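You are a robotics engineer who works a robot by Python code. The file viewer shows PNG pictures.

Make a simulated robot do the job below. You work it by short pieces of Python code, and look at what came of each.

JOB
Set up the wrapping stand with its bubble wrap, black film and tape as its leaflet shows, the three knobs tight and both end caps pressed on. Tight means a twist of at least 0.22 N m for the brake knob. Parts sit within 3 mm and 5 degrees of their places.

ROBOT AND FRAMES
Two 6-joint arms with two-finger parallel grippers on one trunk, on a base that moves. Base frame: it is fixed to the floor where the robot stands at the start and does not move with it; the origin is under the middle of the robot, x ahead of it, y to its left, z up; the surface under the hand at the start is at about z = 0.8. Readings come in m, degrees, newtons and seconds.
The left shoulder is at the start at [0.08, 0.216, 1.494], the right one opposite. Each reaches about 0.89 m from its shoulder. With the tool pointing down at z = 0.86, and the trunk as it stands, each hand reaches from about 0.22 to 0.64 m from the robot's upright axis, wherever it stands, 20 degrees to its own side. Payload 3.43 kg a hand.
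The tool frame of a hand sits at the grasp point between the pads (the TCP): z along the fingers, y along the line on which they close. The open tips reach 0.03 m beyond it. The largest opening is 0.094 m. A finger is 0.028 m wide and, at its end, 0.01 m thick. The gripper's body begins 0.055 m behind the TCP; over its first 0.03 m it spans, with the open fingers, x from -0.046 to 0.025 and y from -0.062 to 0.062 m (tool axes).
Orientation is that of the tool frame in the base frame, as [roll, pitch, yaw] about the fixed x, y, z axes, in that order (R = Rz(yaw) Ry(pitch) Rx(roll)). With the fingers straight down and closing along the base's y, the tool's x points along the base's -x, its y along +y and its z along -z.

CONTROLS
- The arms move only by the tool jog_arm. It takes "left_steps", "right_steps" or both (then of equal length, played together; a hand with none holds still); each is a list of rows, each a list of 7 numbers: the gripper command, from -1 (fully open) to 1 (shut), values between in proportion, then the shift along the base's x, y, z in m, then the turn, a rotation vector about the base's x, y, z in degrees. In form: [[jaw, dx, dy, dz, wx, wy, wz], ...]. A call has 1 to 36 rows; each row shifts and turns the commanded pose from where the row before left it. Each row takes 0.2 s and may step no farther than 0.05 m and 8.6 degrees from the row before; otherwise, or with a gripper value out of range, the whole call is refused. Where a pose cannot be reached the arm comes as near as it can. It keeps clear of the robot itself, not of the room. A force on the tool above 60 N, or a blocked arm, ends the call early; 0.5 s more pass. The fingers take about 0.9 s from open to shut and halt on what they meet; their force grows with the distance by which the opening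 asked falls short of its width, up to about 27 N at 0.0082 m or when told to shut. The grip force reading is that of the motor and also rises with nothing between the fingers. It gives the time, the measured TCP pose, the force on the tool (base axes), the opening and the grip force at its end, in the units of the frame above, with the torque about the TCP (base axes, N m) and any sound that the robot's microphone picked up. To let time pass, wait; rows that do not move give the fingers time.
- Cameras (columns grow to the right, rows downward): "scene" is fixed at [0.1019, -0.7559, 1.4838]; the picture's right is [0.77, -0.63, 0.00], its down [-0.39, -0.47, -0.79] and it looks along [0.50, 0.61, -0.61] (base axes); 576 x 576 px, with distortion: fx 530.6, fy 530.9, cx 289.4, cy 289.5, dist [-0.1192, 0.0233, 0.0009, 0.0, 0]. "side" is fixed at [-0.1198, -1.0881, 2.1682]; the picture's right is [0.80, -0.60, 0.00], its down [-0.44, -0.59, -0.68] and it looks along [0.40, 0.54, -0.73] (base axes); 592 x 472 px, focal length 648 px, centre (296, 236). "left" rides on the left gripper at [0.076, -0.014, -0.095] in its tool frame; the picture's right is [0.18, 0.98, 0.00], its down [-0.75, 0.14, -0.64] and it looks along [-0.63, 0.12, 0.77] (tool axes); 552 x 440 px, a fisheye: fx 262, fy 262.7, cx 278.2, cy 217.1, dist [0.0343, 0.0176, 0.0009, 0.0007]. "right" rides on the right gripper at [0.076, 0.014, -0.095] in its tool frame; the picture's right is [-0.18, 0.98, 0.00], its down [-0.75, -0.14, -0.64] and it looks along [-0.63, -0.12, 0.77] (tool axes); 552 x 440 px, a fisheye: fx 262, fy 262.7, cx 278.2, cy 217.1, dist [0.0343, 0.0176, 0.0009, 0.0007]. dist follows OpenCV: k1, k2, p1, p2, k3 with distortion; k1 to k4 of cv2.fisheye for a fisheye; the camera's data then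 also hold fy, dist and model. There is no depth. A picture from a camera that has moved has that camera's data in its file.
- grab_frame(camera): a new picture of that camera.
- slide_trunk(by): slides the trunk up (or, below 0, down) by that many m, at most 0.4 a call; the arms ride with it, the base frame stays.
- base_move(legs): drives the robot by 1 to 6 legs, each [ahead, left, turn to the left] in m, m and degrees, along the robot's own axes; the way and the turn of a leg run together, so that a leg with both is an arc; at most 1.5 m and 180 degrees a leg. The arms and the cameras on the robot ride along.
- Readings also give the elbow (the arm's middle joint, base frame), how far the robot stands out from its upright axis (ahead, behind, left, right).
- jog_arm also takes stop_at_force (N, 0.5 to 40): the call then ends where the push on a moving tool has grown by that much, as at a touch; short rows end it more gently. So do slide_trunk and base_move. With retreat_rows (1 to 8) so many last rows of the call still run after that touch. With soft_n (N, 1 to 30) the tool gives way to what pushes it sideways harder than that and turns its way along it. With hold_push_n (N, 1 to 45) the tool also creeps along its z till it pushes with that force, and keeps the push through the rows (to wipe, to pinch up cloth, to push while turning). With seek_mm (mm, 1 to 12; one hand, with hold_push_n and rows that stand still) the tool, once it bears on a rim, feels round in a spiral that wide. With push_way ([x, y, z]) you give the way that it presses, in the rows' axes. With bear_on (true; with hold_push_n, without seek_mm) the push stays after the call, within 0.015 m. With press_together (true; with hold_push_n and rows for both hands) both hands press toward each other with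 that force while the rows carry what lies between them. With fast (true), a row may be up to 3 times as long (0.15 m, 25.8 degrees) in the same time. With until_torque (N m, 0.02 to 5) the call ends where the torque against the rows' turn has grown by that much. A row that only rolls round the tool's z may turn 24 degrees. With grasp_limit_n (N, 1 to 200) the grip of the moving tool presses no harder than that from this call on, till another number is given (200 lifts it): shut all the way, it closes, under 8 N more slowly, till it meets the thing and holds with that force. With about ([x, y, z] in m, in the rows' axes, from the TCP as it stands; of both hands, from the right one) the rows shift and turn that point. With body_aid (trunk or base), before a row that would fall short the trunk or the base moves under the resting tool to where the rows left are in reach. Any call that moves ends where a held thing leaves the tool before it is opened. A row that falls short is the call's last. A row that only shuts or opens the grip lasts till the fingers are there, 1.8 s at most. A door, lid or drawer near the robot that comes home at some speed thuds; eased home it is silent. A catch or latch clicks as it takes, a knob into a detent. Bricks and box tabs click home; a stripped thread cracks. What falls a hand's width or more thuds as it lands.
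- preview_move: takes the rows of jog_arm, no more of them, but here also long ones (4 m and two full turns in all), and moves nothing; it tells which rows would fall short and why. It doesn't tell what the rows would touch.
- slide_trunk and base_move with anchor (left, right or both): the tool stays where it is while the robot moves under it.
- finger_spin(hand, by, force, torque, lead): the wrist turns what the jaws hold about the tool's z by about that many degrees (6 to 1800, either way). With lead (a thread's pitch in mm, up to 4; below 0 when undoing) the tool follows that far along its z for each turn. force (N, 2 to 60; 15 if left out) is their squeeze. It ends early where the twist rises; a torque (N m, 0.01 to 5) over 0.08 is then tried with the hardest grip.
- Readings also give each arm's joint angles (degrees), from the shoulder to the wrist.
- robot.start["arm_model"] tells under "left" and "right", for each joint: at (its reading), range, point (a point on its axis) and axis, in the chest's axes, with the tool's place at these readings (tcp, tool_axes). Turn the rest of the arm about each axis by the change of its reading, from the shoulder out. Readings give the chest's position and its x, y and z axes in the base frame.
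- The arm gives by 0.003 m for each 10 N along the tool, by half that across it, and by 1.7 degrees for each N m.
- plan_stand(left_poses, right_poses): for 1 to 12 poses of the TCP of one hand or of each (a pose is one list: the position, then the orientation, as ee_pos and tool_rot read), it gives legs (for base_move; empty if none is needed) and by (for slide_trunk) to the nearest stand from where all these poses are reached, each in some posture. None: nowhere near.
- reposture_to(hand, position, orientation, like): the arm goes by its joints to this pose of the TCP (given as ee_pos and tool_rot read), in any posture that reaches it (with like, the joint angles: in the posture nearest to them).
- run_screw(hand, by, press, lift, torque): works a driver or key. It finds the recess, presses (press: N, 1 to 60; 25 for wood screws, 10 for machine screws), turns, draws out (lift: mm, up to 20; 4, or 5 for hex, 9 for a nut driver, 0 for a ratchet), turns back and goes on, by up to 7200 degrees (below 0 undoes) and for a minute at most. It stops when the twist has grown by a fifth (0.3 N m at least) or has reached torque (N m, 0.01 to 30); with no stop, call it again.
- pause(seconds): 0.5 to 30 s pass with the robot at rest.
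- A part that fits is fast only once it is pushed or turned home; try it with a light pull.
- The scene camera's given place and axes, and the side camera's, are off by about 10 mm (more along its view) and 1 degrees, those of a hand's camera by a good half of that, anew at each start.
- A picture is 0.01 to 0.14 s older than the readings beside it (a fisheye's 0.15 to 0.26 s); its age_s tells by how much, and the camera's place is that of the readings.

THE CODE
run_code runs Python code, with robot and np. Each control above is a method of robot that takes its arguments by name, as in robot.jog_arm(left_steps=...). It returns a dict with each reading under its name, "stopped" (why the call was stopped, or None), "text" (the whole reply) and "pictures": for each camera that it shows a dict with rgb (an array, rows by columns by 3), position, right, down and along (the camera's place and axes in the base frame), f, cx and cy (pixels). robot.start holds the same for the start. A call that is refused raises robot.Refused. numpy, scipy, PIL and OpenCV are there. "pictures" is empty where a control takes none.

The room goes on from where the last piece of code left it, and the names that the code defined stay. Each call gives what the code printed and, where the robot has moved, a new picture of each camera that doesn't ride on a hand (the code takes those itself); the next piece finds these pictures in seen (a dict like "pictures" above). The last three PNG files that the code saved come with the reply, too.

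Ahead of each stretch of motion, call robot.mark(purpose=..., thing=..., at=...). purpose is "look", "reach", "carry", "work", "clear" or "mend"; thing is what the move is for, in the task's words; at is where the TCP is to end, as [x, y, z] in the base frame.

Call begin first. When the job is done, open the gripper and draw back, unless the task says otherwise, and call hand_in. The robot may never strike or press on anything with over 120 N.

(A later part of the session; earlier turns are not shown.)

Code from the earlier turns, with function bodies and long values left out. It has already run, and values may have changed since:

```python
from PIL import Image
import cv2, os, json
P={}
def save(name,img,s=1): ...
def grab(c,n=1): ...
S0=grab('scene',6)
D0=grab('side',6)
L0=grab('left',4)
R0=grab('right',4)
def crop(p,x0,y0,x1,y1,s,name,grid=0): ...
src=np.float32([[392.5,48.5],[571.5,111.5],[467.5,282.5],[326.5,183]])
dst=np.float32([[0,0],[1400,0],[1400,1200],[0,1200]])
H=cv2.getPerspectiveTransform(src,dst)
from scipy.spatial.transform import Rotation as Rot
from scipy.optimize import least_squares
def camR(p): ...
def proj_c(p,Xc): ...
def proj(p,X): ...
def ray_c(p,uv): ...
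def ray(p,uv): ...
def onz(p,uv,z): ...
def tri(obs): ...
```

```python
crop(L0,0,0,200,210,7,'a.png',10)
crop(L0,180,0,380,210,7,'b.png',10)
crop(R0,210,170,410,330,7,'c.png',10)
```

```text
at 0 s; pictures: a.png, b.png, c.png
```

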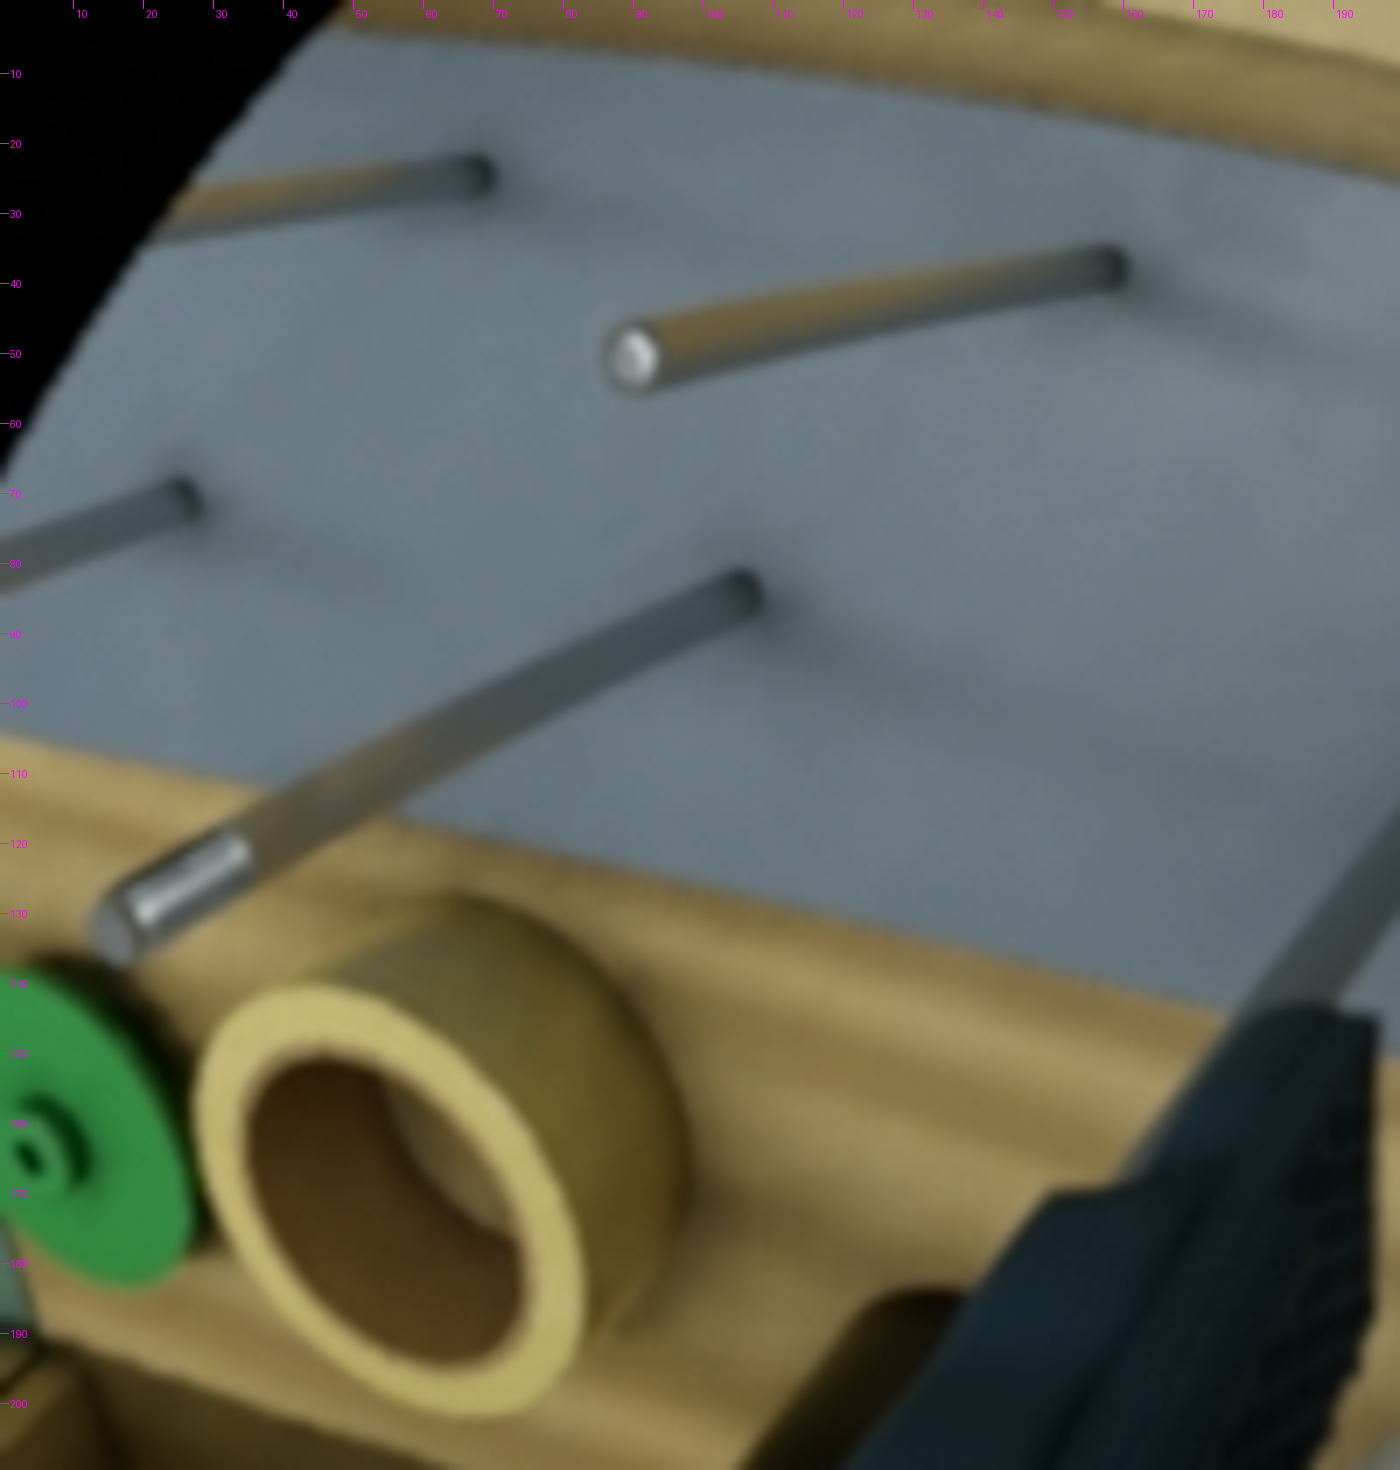

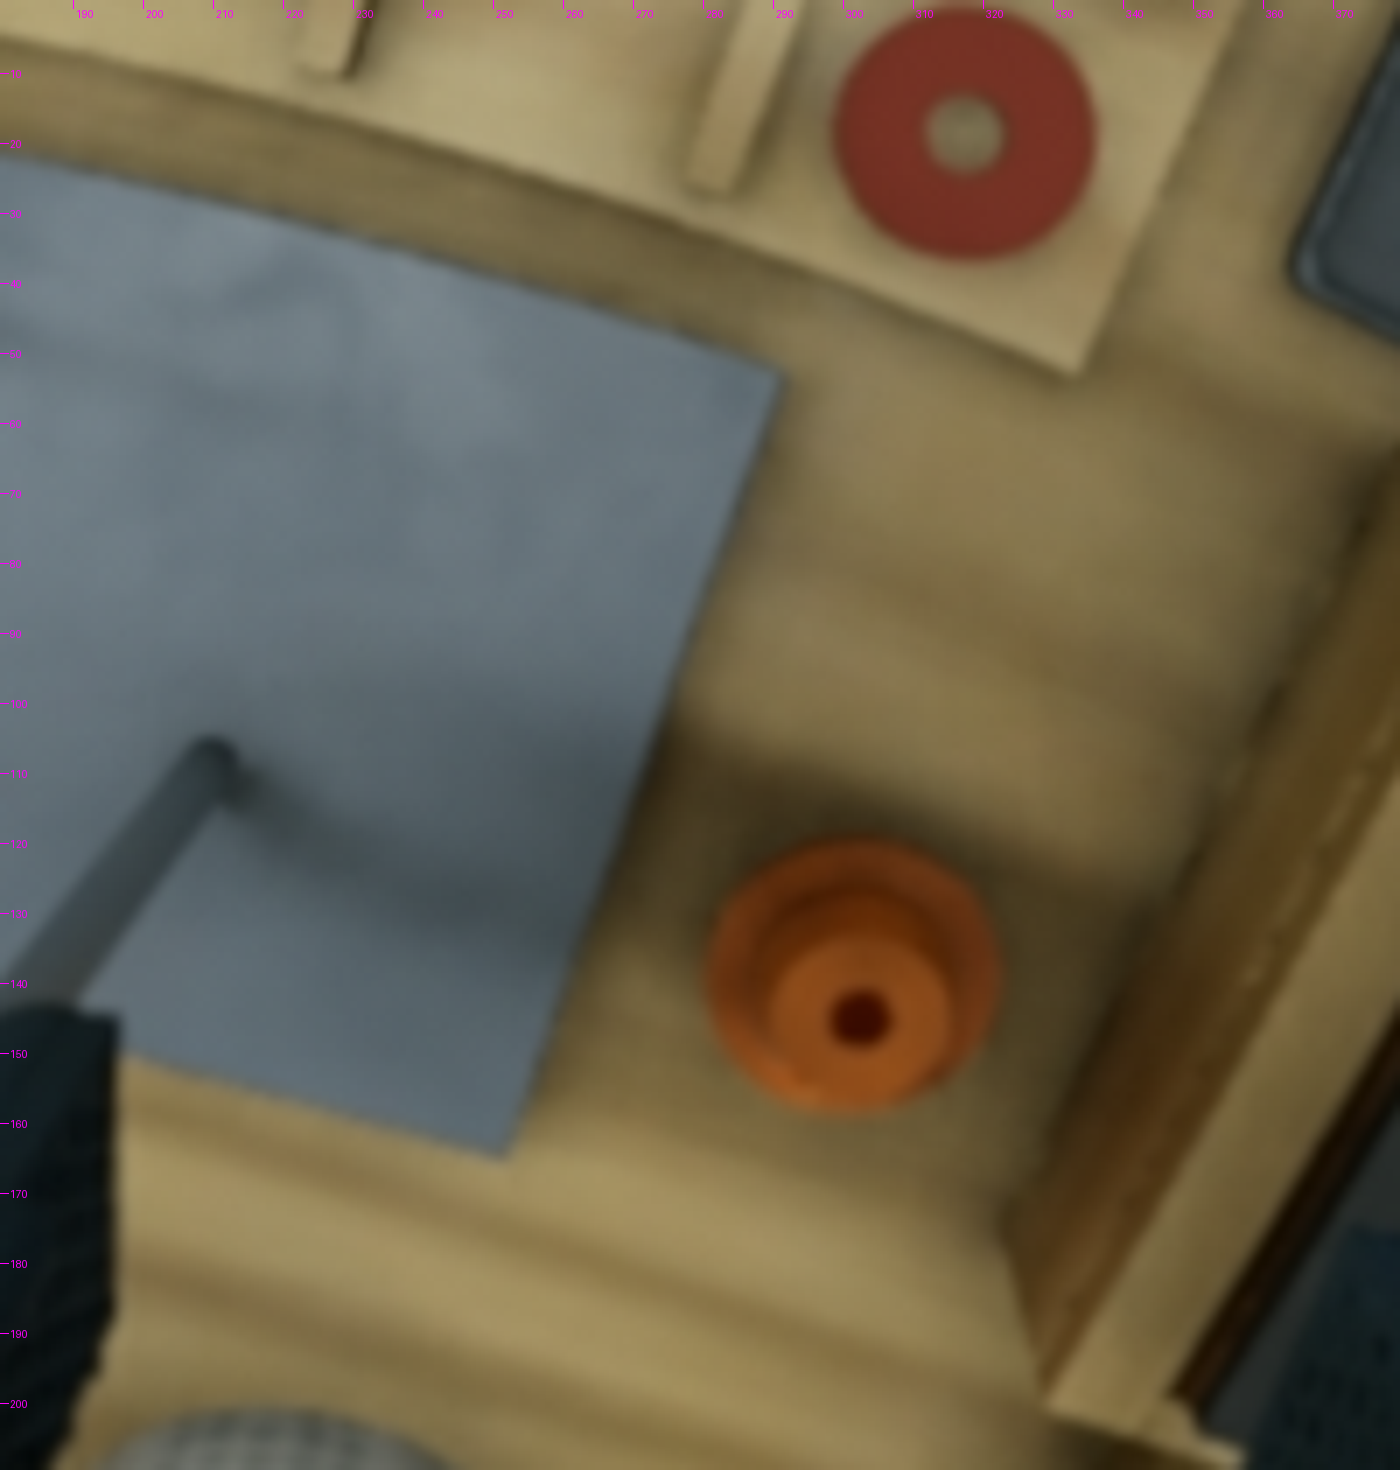

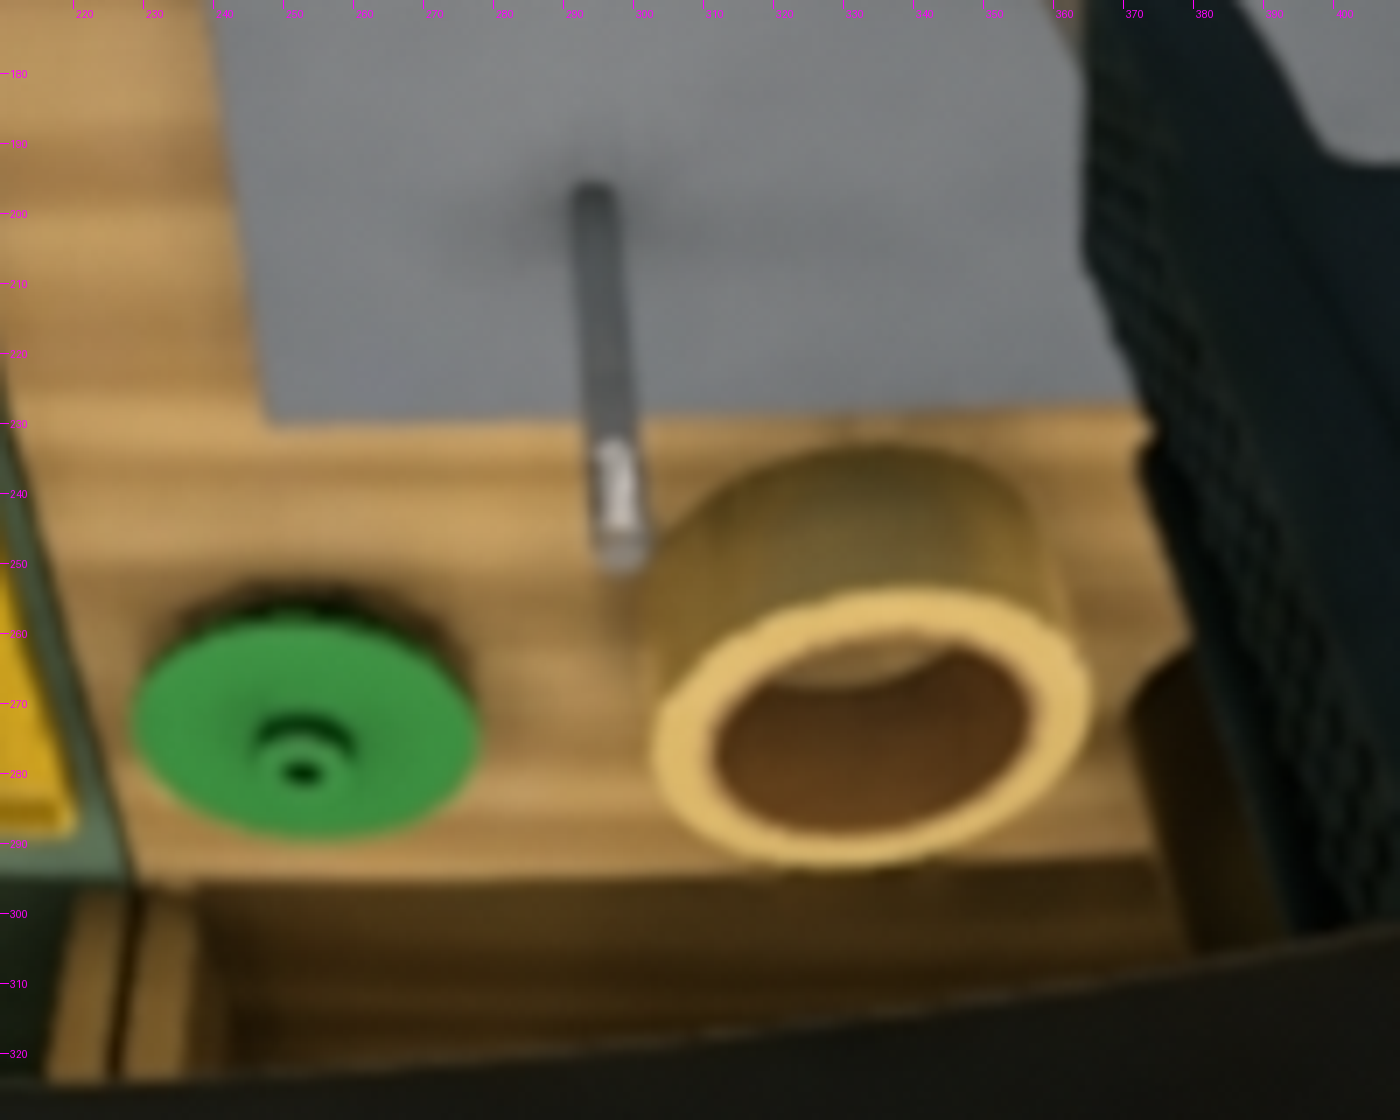

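```python
V={'S0':('scene',S0),'D0':('side',D0),'L0':('left',L0),'R0':('right',R0)}
OBS=[]
def add(view,x0,y0,s,sig=0.6,**pts):
    for k,(X,Y) in pts.items():
        OBS[:]=[o for o in OBS if not(o[0]==view and o[1]==k)]
        OBS.append((view,k,np.array([x0+X/s-.5,y0+Y/s-.5]),sig))
add('S0',90,240,5,w1=(438,246),w2=(653,561),kA=(527,408),kB=(494,522),kC=(557,622),cap1=(733,633),barL=(573,739),barR=(729,1006),slvL=(807,709),slvR=(894,833),
    trNL=(246,271),trFL=(472,196),trFR=(1095,1068),trNR=(794,1216),plNL=(551,229),plNR=(1075,915),pLb=(749,400),pRb=(907,598),pRt=(899,328),blueLo=(147,336),blueUp=(217,587),orUp=(444,871),grLo=(526,1131))
add('S0',190,180,5,plFR=(946,1036),sTb=(685,963),sTt=(697,760),grUp=(1187,886),tape=(886,660),film=(818,345),bub=(643,131))
add('D0',170,130,5,w2=(450,734),kA=(363,616),kB=(344,705),kC=(388,781),cap1=(504,795),barL=(400,861),barR=(500,1044),slvL=(556,877),slvR=(606,959),trFR=(725,1091),trNR=(539,1172),plNR=(722,993),plFR=(970,883),sTb=(804,823),sTt=(809,710),grUp=(1145,789),tape=(960,608),film=(933,364),bub=(821,168),blueUp=(160,750),orUp=(324,954),grLo=(380,1119),pRb=(622,768),sBt=(557,260),sFt=(682,466))
add('R0',170,0,7,barR=(541,323),barL=(1357,343),slvR=(77,767),slvL=(551,725),w3=(896,654),trNR=(102,288),trFR=(195,878),plNR=(466,972),pRb=(1290,1082))
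add('R0',350,0,7,kC=(369,461),kB=(684,509),kA=(877,739),w2=(426,728),w1=(1265,853),cap1=(135,750),trFL=(1295,978),plNL=(1165,1045),pLb=(622,1099),pLt=(982,1491),sFb=(818,1380),orLo=(1184,1427))
add('R0',210,170,7,plFR=(268,427),sTb=(594,200),sTt=(621,555),grUp=(302,773),tape=(873,731))
add('L0',0,0,7,pRb=(475,175),pLb=(1107,268),pLt=(634,358),sTb=(180,500),sFb=(740,592),sFt=(114,932),grUp=(29,1160),tape=(385,1207))
add('L0',180,0,7,w1=(965,133),trFL=(1078,376),plNL=(785,373),plFL=(507,1160),sBb=(210,762),orLo=(861,1019))
COR={c:np.zeros(6) for c in ['scene','side','left','right']}
def corr(cam,p,c=None):
    c=COR[cam] if c is None else c
    R=camR(p); R2=R@Rot.from_rotvec(c[3:]).as_matrix()
    q=dict(p); q['position']=p['position']+R@c[:3]; q['right'],q['down'],q['along']=R2.T
    return q
def CV(v): return corr(*V[v])
PT={}
EXTRA=[]
def bundle(verbose=True):
    from collections import Counter
    cnt=Counter(o[1] for o in OBS); names=[k for k in cnt if cnt[k]>1]
    cams=list(COR)
    X0=[PT[k] if k in PT else tri([(CV(o[0]),o[2]) for o in OBS if o[1]==k])[0] for k in names]
    x0=np.r_[np.concatenate([COR[c] for c in cams]),np.ravel(X0)]
    byv={}
    for o in OBS:
        if o[1] in names: byv.setdefault(o[0],[]).append(o)
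    def f(x):
        C={c:x[6*i:6*i+6] for i,c in enumerate(cams)}; X=x[24:].reshape(-1,3); r=[]
        for v,os_ in byv.items():
            cam,p=V[v]; q=corr(cam,p,C[cam])
            r.append(((proj(q,X[[names.index(o[1]) for o in os_]])-np.array([o[2] for o in os_]))/np.array([o[3] for o in os_])[:,None]).ravel())
        for c in cams:
            s=np.r_[[.007,.007,.012],[np.radians(.7)]*3] if c in('scene','side') else np.r_[[.0035]*3,[np.radians(.4)]*3]
            r.append(C[c]/s)
        D=dict(zip(names,X))
        for e in EXTRA: r.append(np.atleast_1d(e(D,C)))
        return np.concatenate(r)
    s=least_squares(f,x0,loss='soft_l1',f_scale=2,x_scale=.001)
    for i,c in enumerate(cams): COR[c]=s.x[6*i:6*i+6]
    cov=np.linalg.inv(s.jac.T@s.jac); sd=np.sqrt(np.diag(cov))
    for i,k in enumerate(names): PT[k]=s.x[24+3*i:27+3*i]
    if verbose:
        for i,c in enumerate(cams): print(c,np.round(COR[c][:3]*1e3,1),np.round(np.degrees(COR[c][3:]),2),'sd',np.round(sd[6*i:6*i+3]*1e3,1),np.round(np.degrees(sd[6*i+3:6*i+6]),2))
        for i,k in enumerate(names):
            print(k,PT[k],'sd',np.round(sd[24+3*i:27+3*i]*1e3,1),' '.join('%s:%.1f'%(o[0],np.linalg.norm(proj(CV(o[0]),PT[k])[0]-o[2])) for o in OBS if o[1]==k))
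def same_z(ks,s=.0004):
    return lambda D,C:(np.array([D[k][2] for k in ks])-np.mean([D[k][2] for k in ks]))/s
def same_xy(a,b,s=.0004): return lambda D,C:(D[a][:2]-D[b][:2])/s
EXTRA[:]=[same_z(['plNL','plNR','plFR','pLb','pRb','sTb','sFb']),same_z(['w1','w2']),same_z(['kA','kB','kC']),same_z(['trFL','trFR','trNR']),same_xy('sTb','sTt'),same_xy('sFb','sFt'),same_xy('pLb','pLt'),same_z(['slvL','slvR']),same_z(['barL','barR'])]
bundle()
```

```text
scene [ 9.2 -1.6 -6. ] [-0.11  0.05 -0.09] sd [4.1 4.  5.5] [0.22 0.22 0.24]
side [-0.1 -2.   3.1] [-0.51 -0.19 -0.26] sd [ 5.7  5.9 10. ] [0.21 0.21 0.26]
left [-2.6  2.   1.4] [-0.02 -0.04 -0.22] sd [3.1 3.  2.8] [0.21 0.23 0.24]
right [ 2.  -5.7 -2.6] [ 0.34 -0.25  0.07] sd [2.7 2.9 2.6] [0.23 0.22 0.2 ]
w1 [0.4783 0.0562 0.8162] sd [3.1 3.5 4. ] S0:0.2 R0:0.5 L0:0.2
w2 [ 0.445  -0.1567  0.8163] sd [3.  2.9 4. ] S0:0.3 D0:0.1 R0:0.2
kA [ 0.4457 -0.0721  0.8321] sd [3.2 3.8 4.6] S0:0.1 D0:0.2 R0:0.1
kB [ 0.4043 -0.1178  0.8321] sd [3.  3.5 4.6] S0:0.2 D0:0.1 R0:0.1
kC [ 0.3951 -0.1748  0.8321] sd [3.  3.1 4.6] S0:0.1 D0:0.3 R0:0.1
cap1 [ 0.4403 -0.2144  0.8288] sd [3.1 3.  4.7] S0:0.4 D0:0.3 R0:0.2
barL [ 0.3757 -0.2139  0.8204] sd [2.9 2.8 3.9] S0:0.1 D0:0.3 R0:0.2
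barR [ 0.3542 -0.335   0.8203] sd [3.  2.8 3.9] S0:0.1 D0:0.2 R0:0.0
slvL [ 0.3923 -0.3311  0.9233] sd [2.8 2.7 3.3] S0:0.0 D0:0.1 R0:0.0
slvR [ 0.384  -0.3829  0.9234] sd [2.9 2.8 3.3] S0:0.1 D0:0.1 R0:0.1
trFL [0.5108 0.0831 0.8119] sd [3.2 3.7 3.8] S0:0.3 R0:0.3 L0:0.3
trFR [ 0.4305 -0.4174  0.8118] sd [3.1 3.  3.8] S0:0.4 D0:0.2 R0:0.4
trNR [ 0.3303 -0.4013  0.8119] sd [3.1 3.  3.8] S0:0.3 D0:0.2 R0:0.2
plNL [0.5208 0.037  0.8198] sd [3.1 3.5 3.8] S0:1.4 R0:0.3 L0:0.5
plNR [ 0.4578 -0.3739  0.8198] sd [3.  2.9 3.8] S0:0.7 D0:1.1 R0:1.2
pLb [ 0.5211 -0.1098  0.82  ] sd [3.  2.8 3.8] S0:0.3 R0:0.2 L0:0.1
pRb [ 0.5029 -0.2323  0.82  ] sd [3.  2.8 3.8] S0:0.3 D0:0.3 R0:0.4 L0:0.1
blueUp [ 0.309  -0.0889  0.8358] sd [ 4.3  9.3 10. ] S0:0.1 D0:0.2
orUp [ 0.307  -0.2509  0.8397] sd [ 5.2 10.4 14. ] S0:0.0 D0:0.1
grLo [ 0.2787 -0.3437  0.8348] sd [ 6.5 13.2 21.2] S0:0.0 D0:0.1
plFR [ 0.6035 -0.3969  0.82  ] sd [3.4 3.1 3.8] S0:0.4 D0:0.1 R0:0.4
sTb [ 0.5574 -0.3174  0.82  ] sd [3.1 2.8 3.8] S0:0.3 D0:0.4 R0:0.2 L0:0.2
sTt [ 0.5573 -0.3174  0.9154] sd [3.1 2.8 3.4] S0:0.4 D0:0.4 R0:0.3
grUp [ 0.706  -0.4135  0.8369] sd [3.8 3.3 4. ] S0:0.3 D0:0.1 R0:0.6 L0:0.4
tape [ 0.697  -0.2728  0.8521] sd [3.6 3.  3.8] S0:0.5 D0:0.8 R0:0.4 L0:0.5
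film [ 0.7698 -0.1587  0.9048] sd [7.6 7.1 7.7] S0:0.0 D0:0.0
bub [ 0.8032 -0.0153  0.9289] sd [7.8 8.1 7.4] S0:0.1 D0:0.1
sFt [ 0.5778 -0.1804  0.966 ] sd [3.1 2.9 3.2] D0:1.3 L0:0.2
pLt [ 0.5211 -0.1098  0.9425] sd [2.9 2.8 3.2] R0:0.2 L0:0.2
sFb [ 0.5777 -0.1802  0.8202] sd [3.1 2.9 3.8] R0:76.6 L0:0.6
orLo [0.6188 0.0705 0.8369] sd [3.6 3.7 4.3] R0:0.2 L0:0.1
at 0 s; pictures: none, as the robot has not moved
```

```python
OBS[:]=[o for o in OBS if not(o[0]=='R0' and o[1]=='sFb')]
add('R0',350,0,7,sBb=(818,1380))
add('R0',0,0,2,sig=1.0,sBt=(1058,558))
EXTRA[:]=[same_z(['plNL','plNR','plFR','pLb','pRb','sTb','sBb']),same_z(['w1','w2']),same_z(['kA','kB','kC']),same_z(['trFL','trFR','trNR']),same_xy('sTb','sTt'),same_xy('sBb','sBt'),same_xy('pLb','pLt'),same_z(['slvL','slvR']),same_z(['barL','barR'])]
bundle()
zp=PT['pLb'][2]
print('sFb',onz(CV('L0'),[740/7-.5,592/7-.5],zp))
print('plFL',onz(CV('L0'),[180+507/7-.5,1160/7-.5],zp))
print('w3',onz(CV('R0'),[170+896/7-.5,654/7-.5],PT['w2'][2]))
print('blueLo',onz(CV('S0'),[90+147/5-.5,240+336/5-.5],0.836))
print('cap2',onz(CV('R0'),[170+620/7-.5,790/7-.5],0.822))
```

```text
scene [ 9.6 -0.9 -6.3] [-0.1   0.02 -0.05] sd [4.1 3.9 5.6] [0.21 0.22 0.23]
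side [ 1.2 -1.6  3.9] [-0.52 -0.23 -0.19] sd [ 5.8  5.9 10. ] [0.21 0.21 0.25]
left [-2.3  2.3  0.9] [-0.08 -0.01 -0.1 ] sd [3.1 3.  2.8] [0.24 0.23 0.24]
right [ 2.2 -6.  -2.4] [ 0.38 -0.25  0.08] sd [2.7 3.  2.6] [0.22 0.22 0.19]
w1 [0.4783 0.0573 0.8151] sd [3.1 3.5 4. ] S0:0.2 R0:0.4 L0:0.2
w2 [ 0.4449 -0.1562  0.8152] sd [3.  2.9 4. ] S0:0.3 D0:0.0 R0:0.2
kA [ 0.4456 -0.0715  0.8312] sd [3.2 3.8 4.6] S0:0.1 D0:0.2 R0:0.1
kB [ 0.4041 -0.1173  0.8312] sd [3.  3.4 4.6] S0:0.1 D0:0.1 R0:0.1
kC [ 0.395  -0.1744  0.8312] sd [3.  3.1 4.6] S0:0.1 D0:0.2 R0:0.1
cap1 [ 0.4402 -0.214   0.8277] sd [3.1 3.  4.7] S0:0.4 D0:0.4 R0:0.2
barL [ 0.3754 -0.2136  0.8194] sd [3.  2.8 3.9] S0:0.1 D0:0.2 R0:0.1
barR [ 0.3539 -0.3348  0.8194] sd [3.  2.8 3.9] S0:0.1 D0:0.1 R0:0.1
slvL [ 0.3922 -0.3309  0.9224] sd [2.9 2.7 3.3] S0:0.0 D0:0.1 R0:0.0
slvR [ 0.3839 -0.3829  0.9225] sd [2.9 2.8 3.3] S0:0.1 D0:0.1 R0:0.1
trFL [0.5109 0.0842 0.8109] sd [3.2 3.7 3.8] S0:0.3 R0:0.3 L0:0.3
trFR [ 0.4302 -0.4174  0.8108] sd [3.1 3.  3.8] S0:0.4 D0:0.2 R0:0.4
trNR [ 0.3299 -0.4012  0.8109] sd [3.1 3.  3.8] S0:0.2 D0:0.3 R0:0.1
plNL [0.5209 0.0379 0.8188] sd [3.2 3.4 3.8] S0:1.4 R0:0.3 L0:0.6
plNR [ 0.4576 -0.3738  0.8189] sd [3.1 2.9 3.8] S0:0.7 D0:1.1 R0:1.2
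pLb [ 0.521  -0.1096  0.8191] sd [3.  2.8 3.8] S0:0.3 R0:0.2 L0:0.1
pRb [ 0.5027 -0.2321  0.8191] sd [3.  2.7 3.8] S0:0.3 D0:0.3 R0:0.3 L0:0.1
blueUp [ 0.3084 -0.0898  0.8363] sd [4.3 9.2 9.9] S0:0.1 D0:0.1
orUp [ 0.3065 -0.2513  0.8398] sd [ 5.2 10.4 13.9] S0:0.0 D0:0.0
grLo [ 0.2782 -0.3441  0.8347] sd [ 6.5 13.2 21.2] S0:0.0 D0:0.0
plFR [ 0.6033 -0.3969  0.819 ] sd [3.5 3.1 3.8] S0:0.4 D0:0.2 R0:0.4
sTb [ 0.5572 -0.3173  0.8191] sd [3.2 2.8 3.8] S0:0.3 D0:0.3 R0:0.1 L0:0.0
sTt [ 0.5571 -0.3173  0.9146] sd [3.2 2.8 3.4] S0:0.4 D0:0.5 R0:0.4
grUp [ 0.7058 -0.4137  0.8361] sd [3.9 3.3 4. ] S0:0.2 D0:0.2 R0:0.4 L0:0.4
tape [ 0.6969 -0.2729  0.8515] sd [3.7 3.  3.8] S0:0.4 D0:0.6 R0:0.4 L0:0.3
film [ 0.7684 -0.16    0.9052] sd [7.5 7.  7.6] S0:0.0 D0:0.0
bub [ 0.8018 -0.0168  0.9295] sd [7.7 8.  7.3] S0:0.1 D0:0.2
sBt [ 0.5988 -0.0428  0.9878] sd [3.3 3.1 3.3] D0:0.4 R0:0.4
sFt [ 0.5786 -0.1833  0.9637] sd [3.1 3.  3.3] D0:0.6 L0:0.2
pLt [ 0.5209 -0.1096  0.9421] sd [3.  2.8 3.2] R0:0.2 L0:0.2
orLo [0.6195 0.0715 0.8357] sd [3.7 3.7 4.3] R0:0.0 L0:0.0
sBb [ 0.5988 -0.0429  0.8192] sd [3.3 3.1 3.8] L0:0.5 R0:0.9
sFb [ 0.5774 -0.181   0.8191]
plFL [0.6666 0.0167 0.8191]
w3 [ 0.4166 -0.2915  0.8152]
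blueLo [0.3494 0.0545 0.836 ]
cap2 [ 0.4291 -0.3391  0.822 ]
at 0 s; pictures: none, as the robot has not moved
```

```python
from scipy.ndimage import map_coordinates, gaussian_filter
from PIL import ImageDraw
def circ(c,r,n=72,a0=0,a1=360,R=None):
    t=np.radians(np.linspace(a0,a1,n)); P=np.c_[r*np.cos(t),r*np.sin(t),0*t]
    if R is not None: P=P@R.T
    return np.asarray(c)+P
def over(p,curves,name,box=None,s=None,pad=14,marks=[]):
    uv=[proj(p,c) for c in curves]
    if box is None:
        A=np.vstack(uv); H,W=p['rgb'].shape[:2]
        box=(max(0,int(A[:,0].min()-pad)),max(0,int(A[:,1].min()-pad)),min(W,int(A[:,0].max()+pad)),min(H,int(A[:,1].max()+pad)))
    x0,y0,x1,y1=box
    if s is None: s=max(1,min(14,int(1200/max(x1-x0,y1-y0))))
    im=crop(p,x0,y0,x1,y1,s,name,10 if s>4 else 20); d=ImageDraw.Draw(im)
    cols=[(0,255,255),(255,255,0),(255,0,255),(0,255,0),(255,255,255),(255,80,0)]
    for i,u in enumerate(uv):
        q=(u-[x0,y0]+.5)*s
        for a in q: d.ellipse([a[0]-1,a[1]-1,a[0]+1,a[1]+1],fill=cols[i%6])
    im.save(name); print(name,'box',box,'s',s); return im
def edges(p,P,w=3,sm=0.6):
    # sub-pixel edge near each projected curve point along the normal
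    uv=proj(p,P); t=np.gradient(uv,axis=0); t/=np.linalg.norm(t,axis=1)[:,None]; n=np.c_[t[:,1],-t[:,0]]
    img=gaussian_filter(p['rgb'].astype(float),(sm,sm,0)); ss=np.arange(-w,w+.01,.1)
    Q=uv[:,None,:]+ss[None,:,None]*n[:,None,:]
    prof=np.stack([map_coordinates(img[...,k],[Q[...,1],Q[...,0]],order=3,mode='nearest') for k in range(3)],-1)
    g=np.linalg.norm(np.gradient(prof,axis=1),axis=2)*10
    i=g.argmax(1); ok=(i>1)&(i<len(ss)-2)&(g.max(1)>4)
    H,W=img.shape[:2]; ok&=(uv[:,0]>2)&(uv[:,0]<W-3)&(uv[:,1]>2)&(uv[:,1]<H-3)
    return (uv+ss[i][:,None]*n)[ok],g.max(1)[ok]
def fitcirc(views,c,r,free='xyr',w=3,it=3,arcs=None,vb=True):
    c=np.array(c,float)
    for k in range(it):
        E=[]
        for j,p in enumerate(views):
            aa=arcs[j] if arcs and arcs[j] else [(0,360)]
            E.append(np.vstack([edges(p,circ(c,r,max(8,int((b-a)/5)),a,b),w if k==0 else min(w,2))[0] for a,b in aa]))
        idx=['xyzr'.index(f) for f in free]; base=np.r_[c,r]
        def f(x):
            b=base.copy(); b[idx]=x; out=[]
            for p,e in zip(views,E):
                Q=np.atleast_2d(onz(p,e,b[2])); d=Q[:,:2]-b[:2]; N=b[:2]+d/np.linalg.norm(d,axis=1)[:,None]*b[3]
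                out.append(np.sign(np.linalg.norm(d,axis=1)-b[3])*np.linalg.norm(proj(p,np.c_[N,Q[:,2]])-e,axis=1))
            return np.concatenate(out)
        s=least_squares(f,base[idx],loss='cauchy',f_scale=.3,x_scale=.001); base[idx]=s.x; c=base[:3]; r=base[3]
    if vb: print('c',c,'d %.1f'%(2e3*r),'med %.2f n %d'%(np.median(abs(s.fun)),len(s.fun)))
    return c,r
s0,d0,l0,r0=[CV(v) for v in ['S0','D0','L0','R0']]
for nm,c,r,vs,fr in [('w1',PT['w1'],.02,[l0,s0],'xyr'),('w1 hole',PT['w1'],.006,[l0],'xyr'),('w2',PT['w2'],.02,[r0,s0],'xyr'),('w3',[0.4166,-0.2915,0.8152],.02,[r0],'xyr'),('w3 hole',[0.4166,-0.2915,0.8152],.006,[r0],'xyr'),
   ('kC',PT['kC'],.018,[r0,s0],'xyr'),('kC hole',PT['kC'],.005,[r0,s0],'xyr'),('slv',PT['slvL'],.011,[r0],'xyr'),('slv hole',PT['slvL'],.0045,[r0],'xyr'),('barhole',PT['barR'],.005,[r0],'xyr'),('cap',PT['cap1'],.007,[r0],'xyr'),
   ('tape out',PT['tape'],.05,[r0,s0,l0,d0],'xyzr'),('tape in',PT['tape'],.038,[r0,s0,l0,d0],'xyzr'),('film out',PT['film'],.035,[s0,d0],'xyr'),('film in',PT['film'],.019,[s0,d0],'xyr'),('bub out',PT['bub'],.056,[s0,d0],'xyr'),('bub in',PT['bub'],.025,[s0,d0],'xyr'),
   ('grUp fl',PT['grUp']-[0,0,.01],.045,[r0,s0,d0,l0],'xyzr'),('orLo top',PT['orLo'],.016,[l0],'xyr'),('orLo hole',PT['orLo'],.005,[l0],'xyr'),('orLo fl',PT['orLo']-[0,0,.024],.027,[l0],'xyr'),
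   ('grLo top',PT['grLo'],.036,[s0,d0],'xyr'),('grLo fl',PT['grLo']-[0,0,.02],.045,[s0,d0],'xyzr'),('orUp fl',PT['orUp']-[0,0,.01],.027,[s0,d0,r0],'xyzr'),('blueUp fl',PT['blueUp']-[0,0,.01],.033,[s0,d0,r0],'xyzr'),('blueLo top',[0.3494,0.0545,0.836],.023,[s0],'xyr'),('blueLo fl',[0.3494,0.0545,0.815],.033,[s0],'xyr')]:
    print(nm,end=' '); fitcirc(vs,c,r,fr)
```

```text
w1 c [0.4787 0.0575 0.8151] d 39.7 med 0.11 n 134
w1 hole c [0.4788 0.0572 0.8151] d 11.2 med 0.09 n 72
w2 c [ 0.4446 -0.1569  0.8152] d 41.1 med 0.21 n 144
w3 c [ 0.4168 -0.2915  0.8152] d 39.9 med 0.12 n 72
w3 hole c [ 0.4167 -0.2915  0.8152] d 11.1 med 0.11 n 72
kC c [ 0.3946 -0.1753  0.8312] d 36.0 med 0.31 n 132
kC hole c [ 0.3951 -0.1743  0.8312] d 9.6 med 0.11 n 127
slv c [ 0.3923 -0.3308  0.9224] d 21.8 med 0.01 n 72
slv hole c [ 0.3923 -0.3309  0.9224] d 8.6 med 0.01 n 72
barhole c [ 0.354  -0.3348  0.8194] d 8.9 med 0.01 n 72
cap c [ 0.44   -0.2142  0.8277] d 14.0 med 0.11 n 67
tape out c [ 0.6971 -0.2729  0.8532] d 104.5 med 0.16 n 288
tape in c [ 0.6978 -0.273   0.8534] d 76.2 med 0.21 n 288
film out c [ 0.7676 -0.1607  0.9052] d 73.8 med 0.25 n 133
film in c [ 0.7709 -0.1586  0.9052] d 41.0 med 0.47 n 143
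bub out c [ 0.8005 -0.018   0.9295] d 119.4 med 0.20 n 139
bub in c [ 0.8016 -0.0175  0.9295] d 51.4 med 0.11 n 144
grUp fl c [ 0.706  -0.4139  0.8251] d 89.5 med 0.20 n 258
orLo top c [0.6198 0.0714 0.8357] d 30.2 med 0.11 n 64
orLo hole c [0.6195 0.0715 0.8357] d 10.0 med 0.10 n 72
orLo fl c [0.6229 0.0728 0.8117] d 53.0 med 0.10 n 72
grLo top c [ 0.2784 -0.3446  0.8347] d 67.9 med 0.19 n 138
grLo fl c [ 0.2774 -0.3467  0.822 ] d 89.3 med 0.11 n 144
orUp fl c [ 0.3077 -0.249   0.8261] d 51.8 med 0.10 n 162
blueUp fl c [ 0.3086 -0.0899  0.8257] d 63.5 med 0.10 n 167
blueLo top c [0.3491 0.0542 0.836 ] d 41.6 med 0.11 n 72
blueLo fl c [0.3512 0.0604 0.815 ] d 63.9 med 0.10 n 62
at 0 s; pictures: none, as the robot has not moved
```

```python
crop(S0,0,0,576,576,2,'a.png',20)
crop(D0,0,0,592,472,2,'b.png',20)
crop(S0,150,110,310,360,6,'c.png',10)
AM=robot.start['arm_model']
def fk(hand,q,full=False):
    m=AM[hand]; R=np.eye(3); t=np.zeros(3); pts=[]
    for i in range(7):
        pts.append(R@np.array(m['point'][i])+t)
        a=np.array(m['axis'][i])
        if np.linalg.norm(a)<.5: continue
        Ri=Rot.from_rotvec(a/np.linalg.norm(a)*np.radians(q[i]-m['at'][i])).as_matrix(); p=np.array(m['point'][i])
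        t=t+R@(p-Ri@p); R=R@Ri
    P=R@np.array(m['tcp'])+t; Rt=R@np.array(m['tool_axes']).T
    return (P,Rt,np.array(pts)) if full else (P,Rt)
def Rtool(yaw=0,pitch=0):
    return Rot.from_euler('z',yaw,degrees=True).as_matrix()@Rot.from_euler('y',-pitch,degrees=True).as_matrix()@np.diag([-1.,1,-1])
def ik(hand,P,Rt,base=(0,0,0),cz=1.4935,q0=None):
    m=AM[hand]; Rb=Rot.from_euler('z',base[2],degrees=True).as_matrix()
    Pc=Rb.T@(np.array(P)-[base[0],base[1],cz]); Rc=Rb.T@Rt
    idx=[0,1,3,4,5,6]; rg=np.array(m['range'])[idx]; q=np.array(m['at'] if q0 is None else q0,float)
    def f(x):
        q[idx]=x; p,R=fk(hand,q); return np.r_[(p-Pc)*1e3,np.degrees(Rot.from_matrix(R@Rc.T).as_rotvec())*3]
    s=least_squares(f,np.clip(q[idx],rg[:,0]+.1,rg[:,1]-.1),bounds=(rg[:,0],rg[:,1])); q[idx]=s.x
    el=Rb@fk(hand,q,True)[2][3]+[base[0],base[1],cz]
    return np.round(q,0),round(float(np.linalg.norm(s.fun)),1),np.round(el,2)
print(ik('left',[0.478,0.057,0.84],Rtool(0)))
```

```text
(array([-22.,  15.,   0.,  62.,  -0., -77.,  22.]), 0.0, array([0.2 , 0.17, 1.15]))
at 0 s; pictures: a.png, b.png, c.png
```

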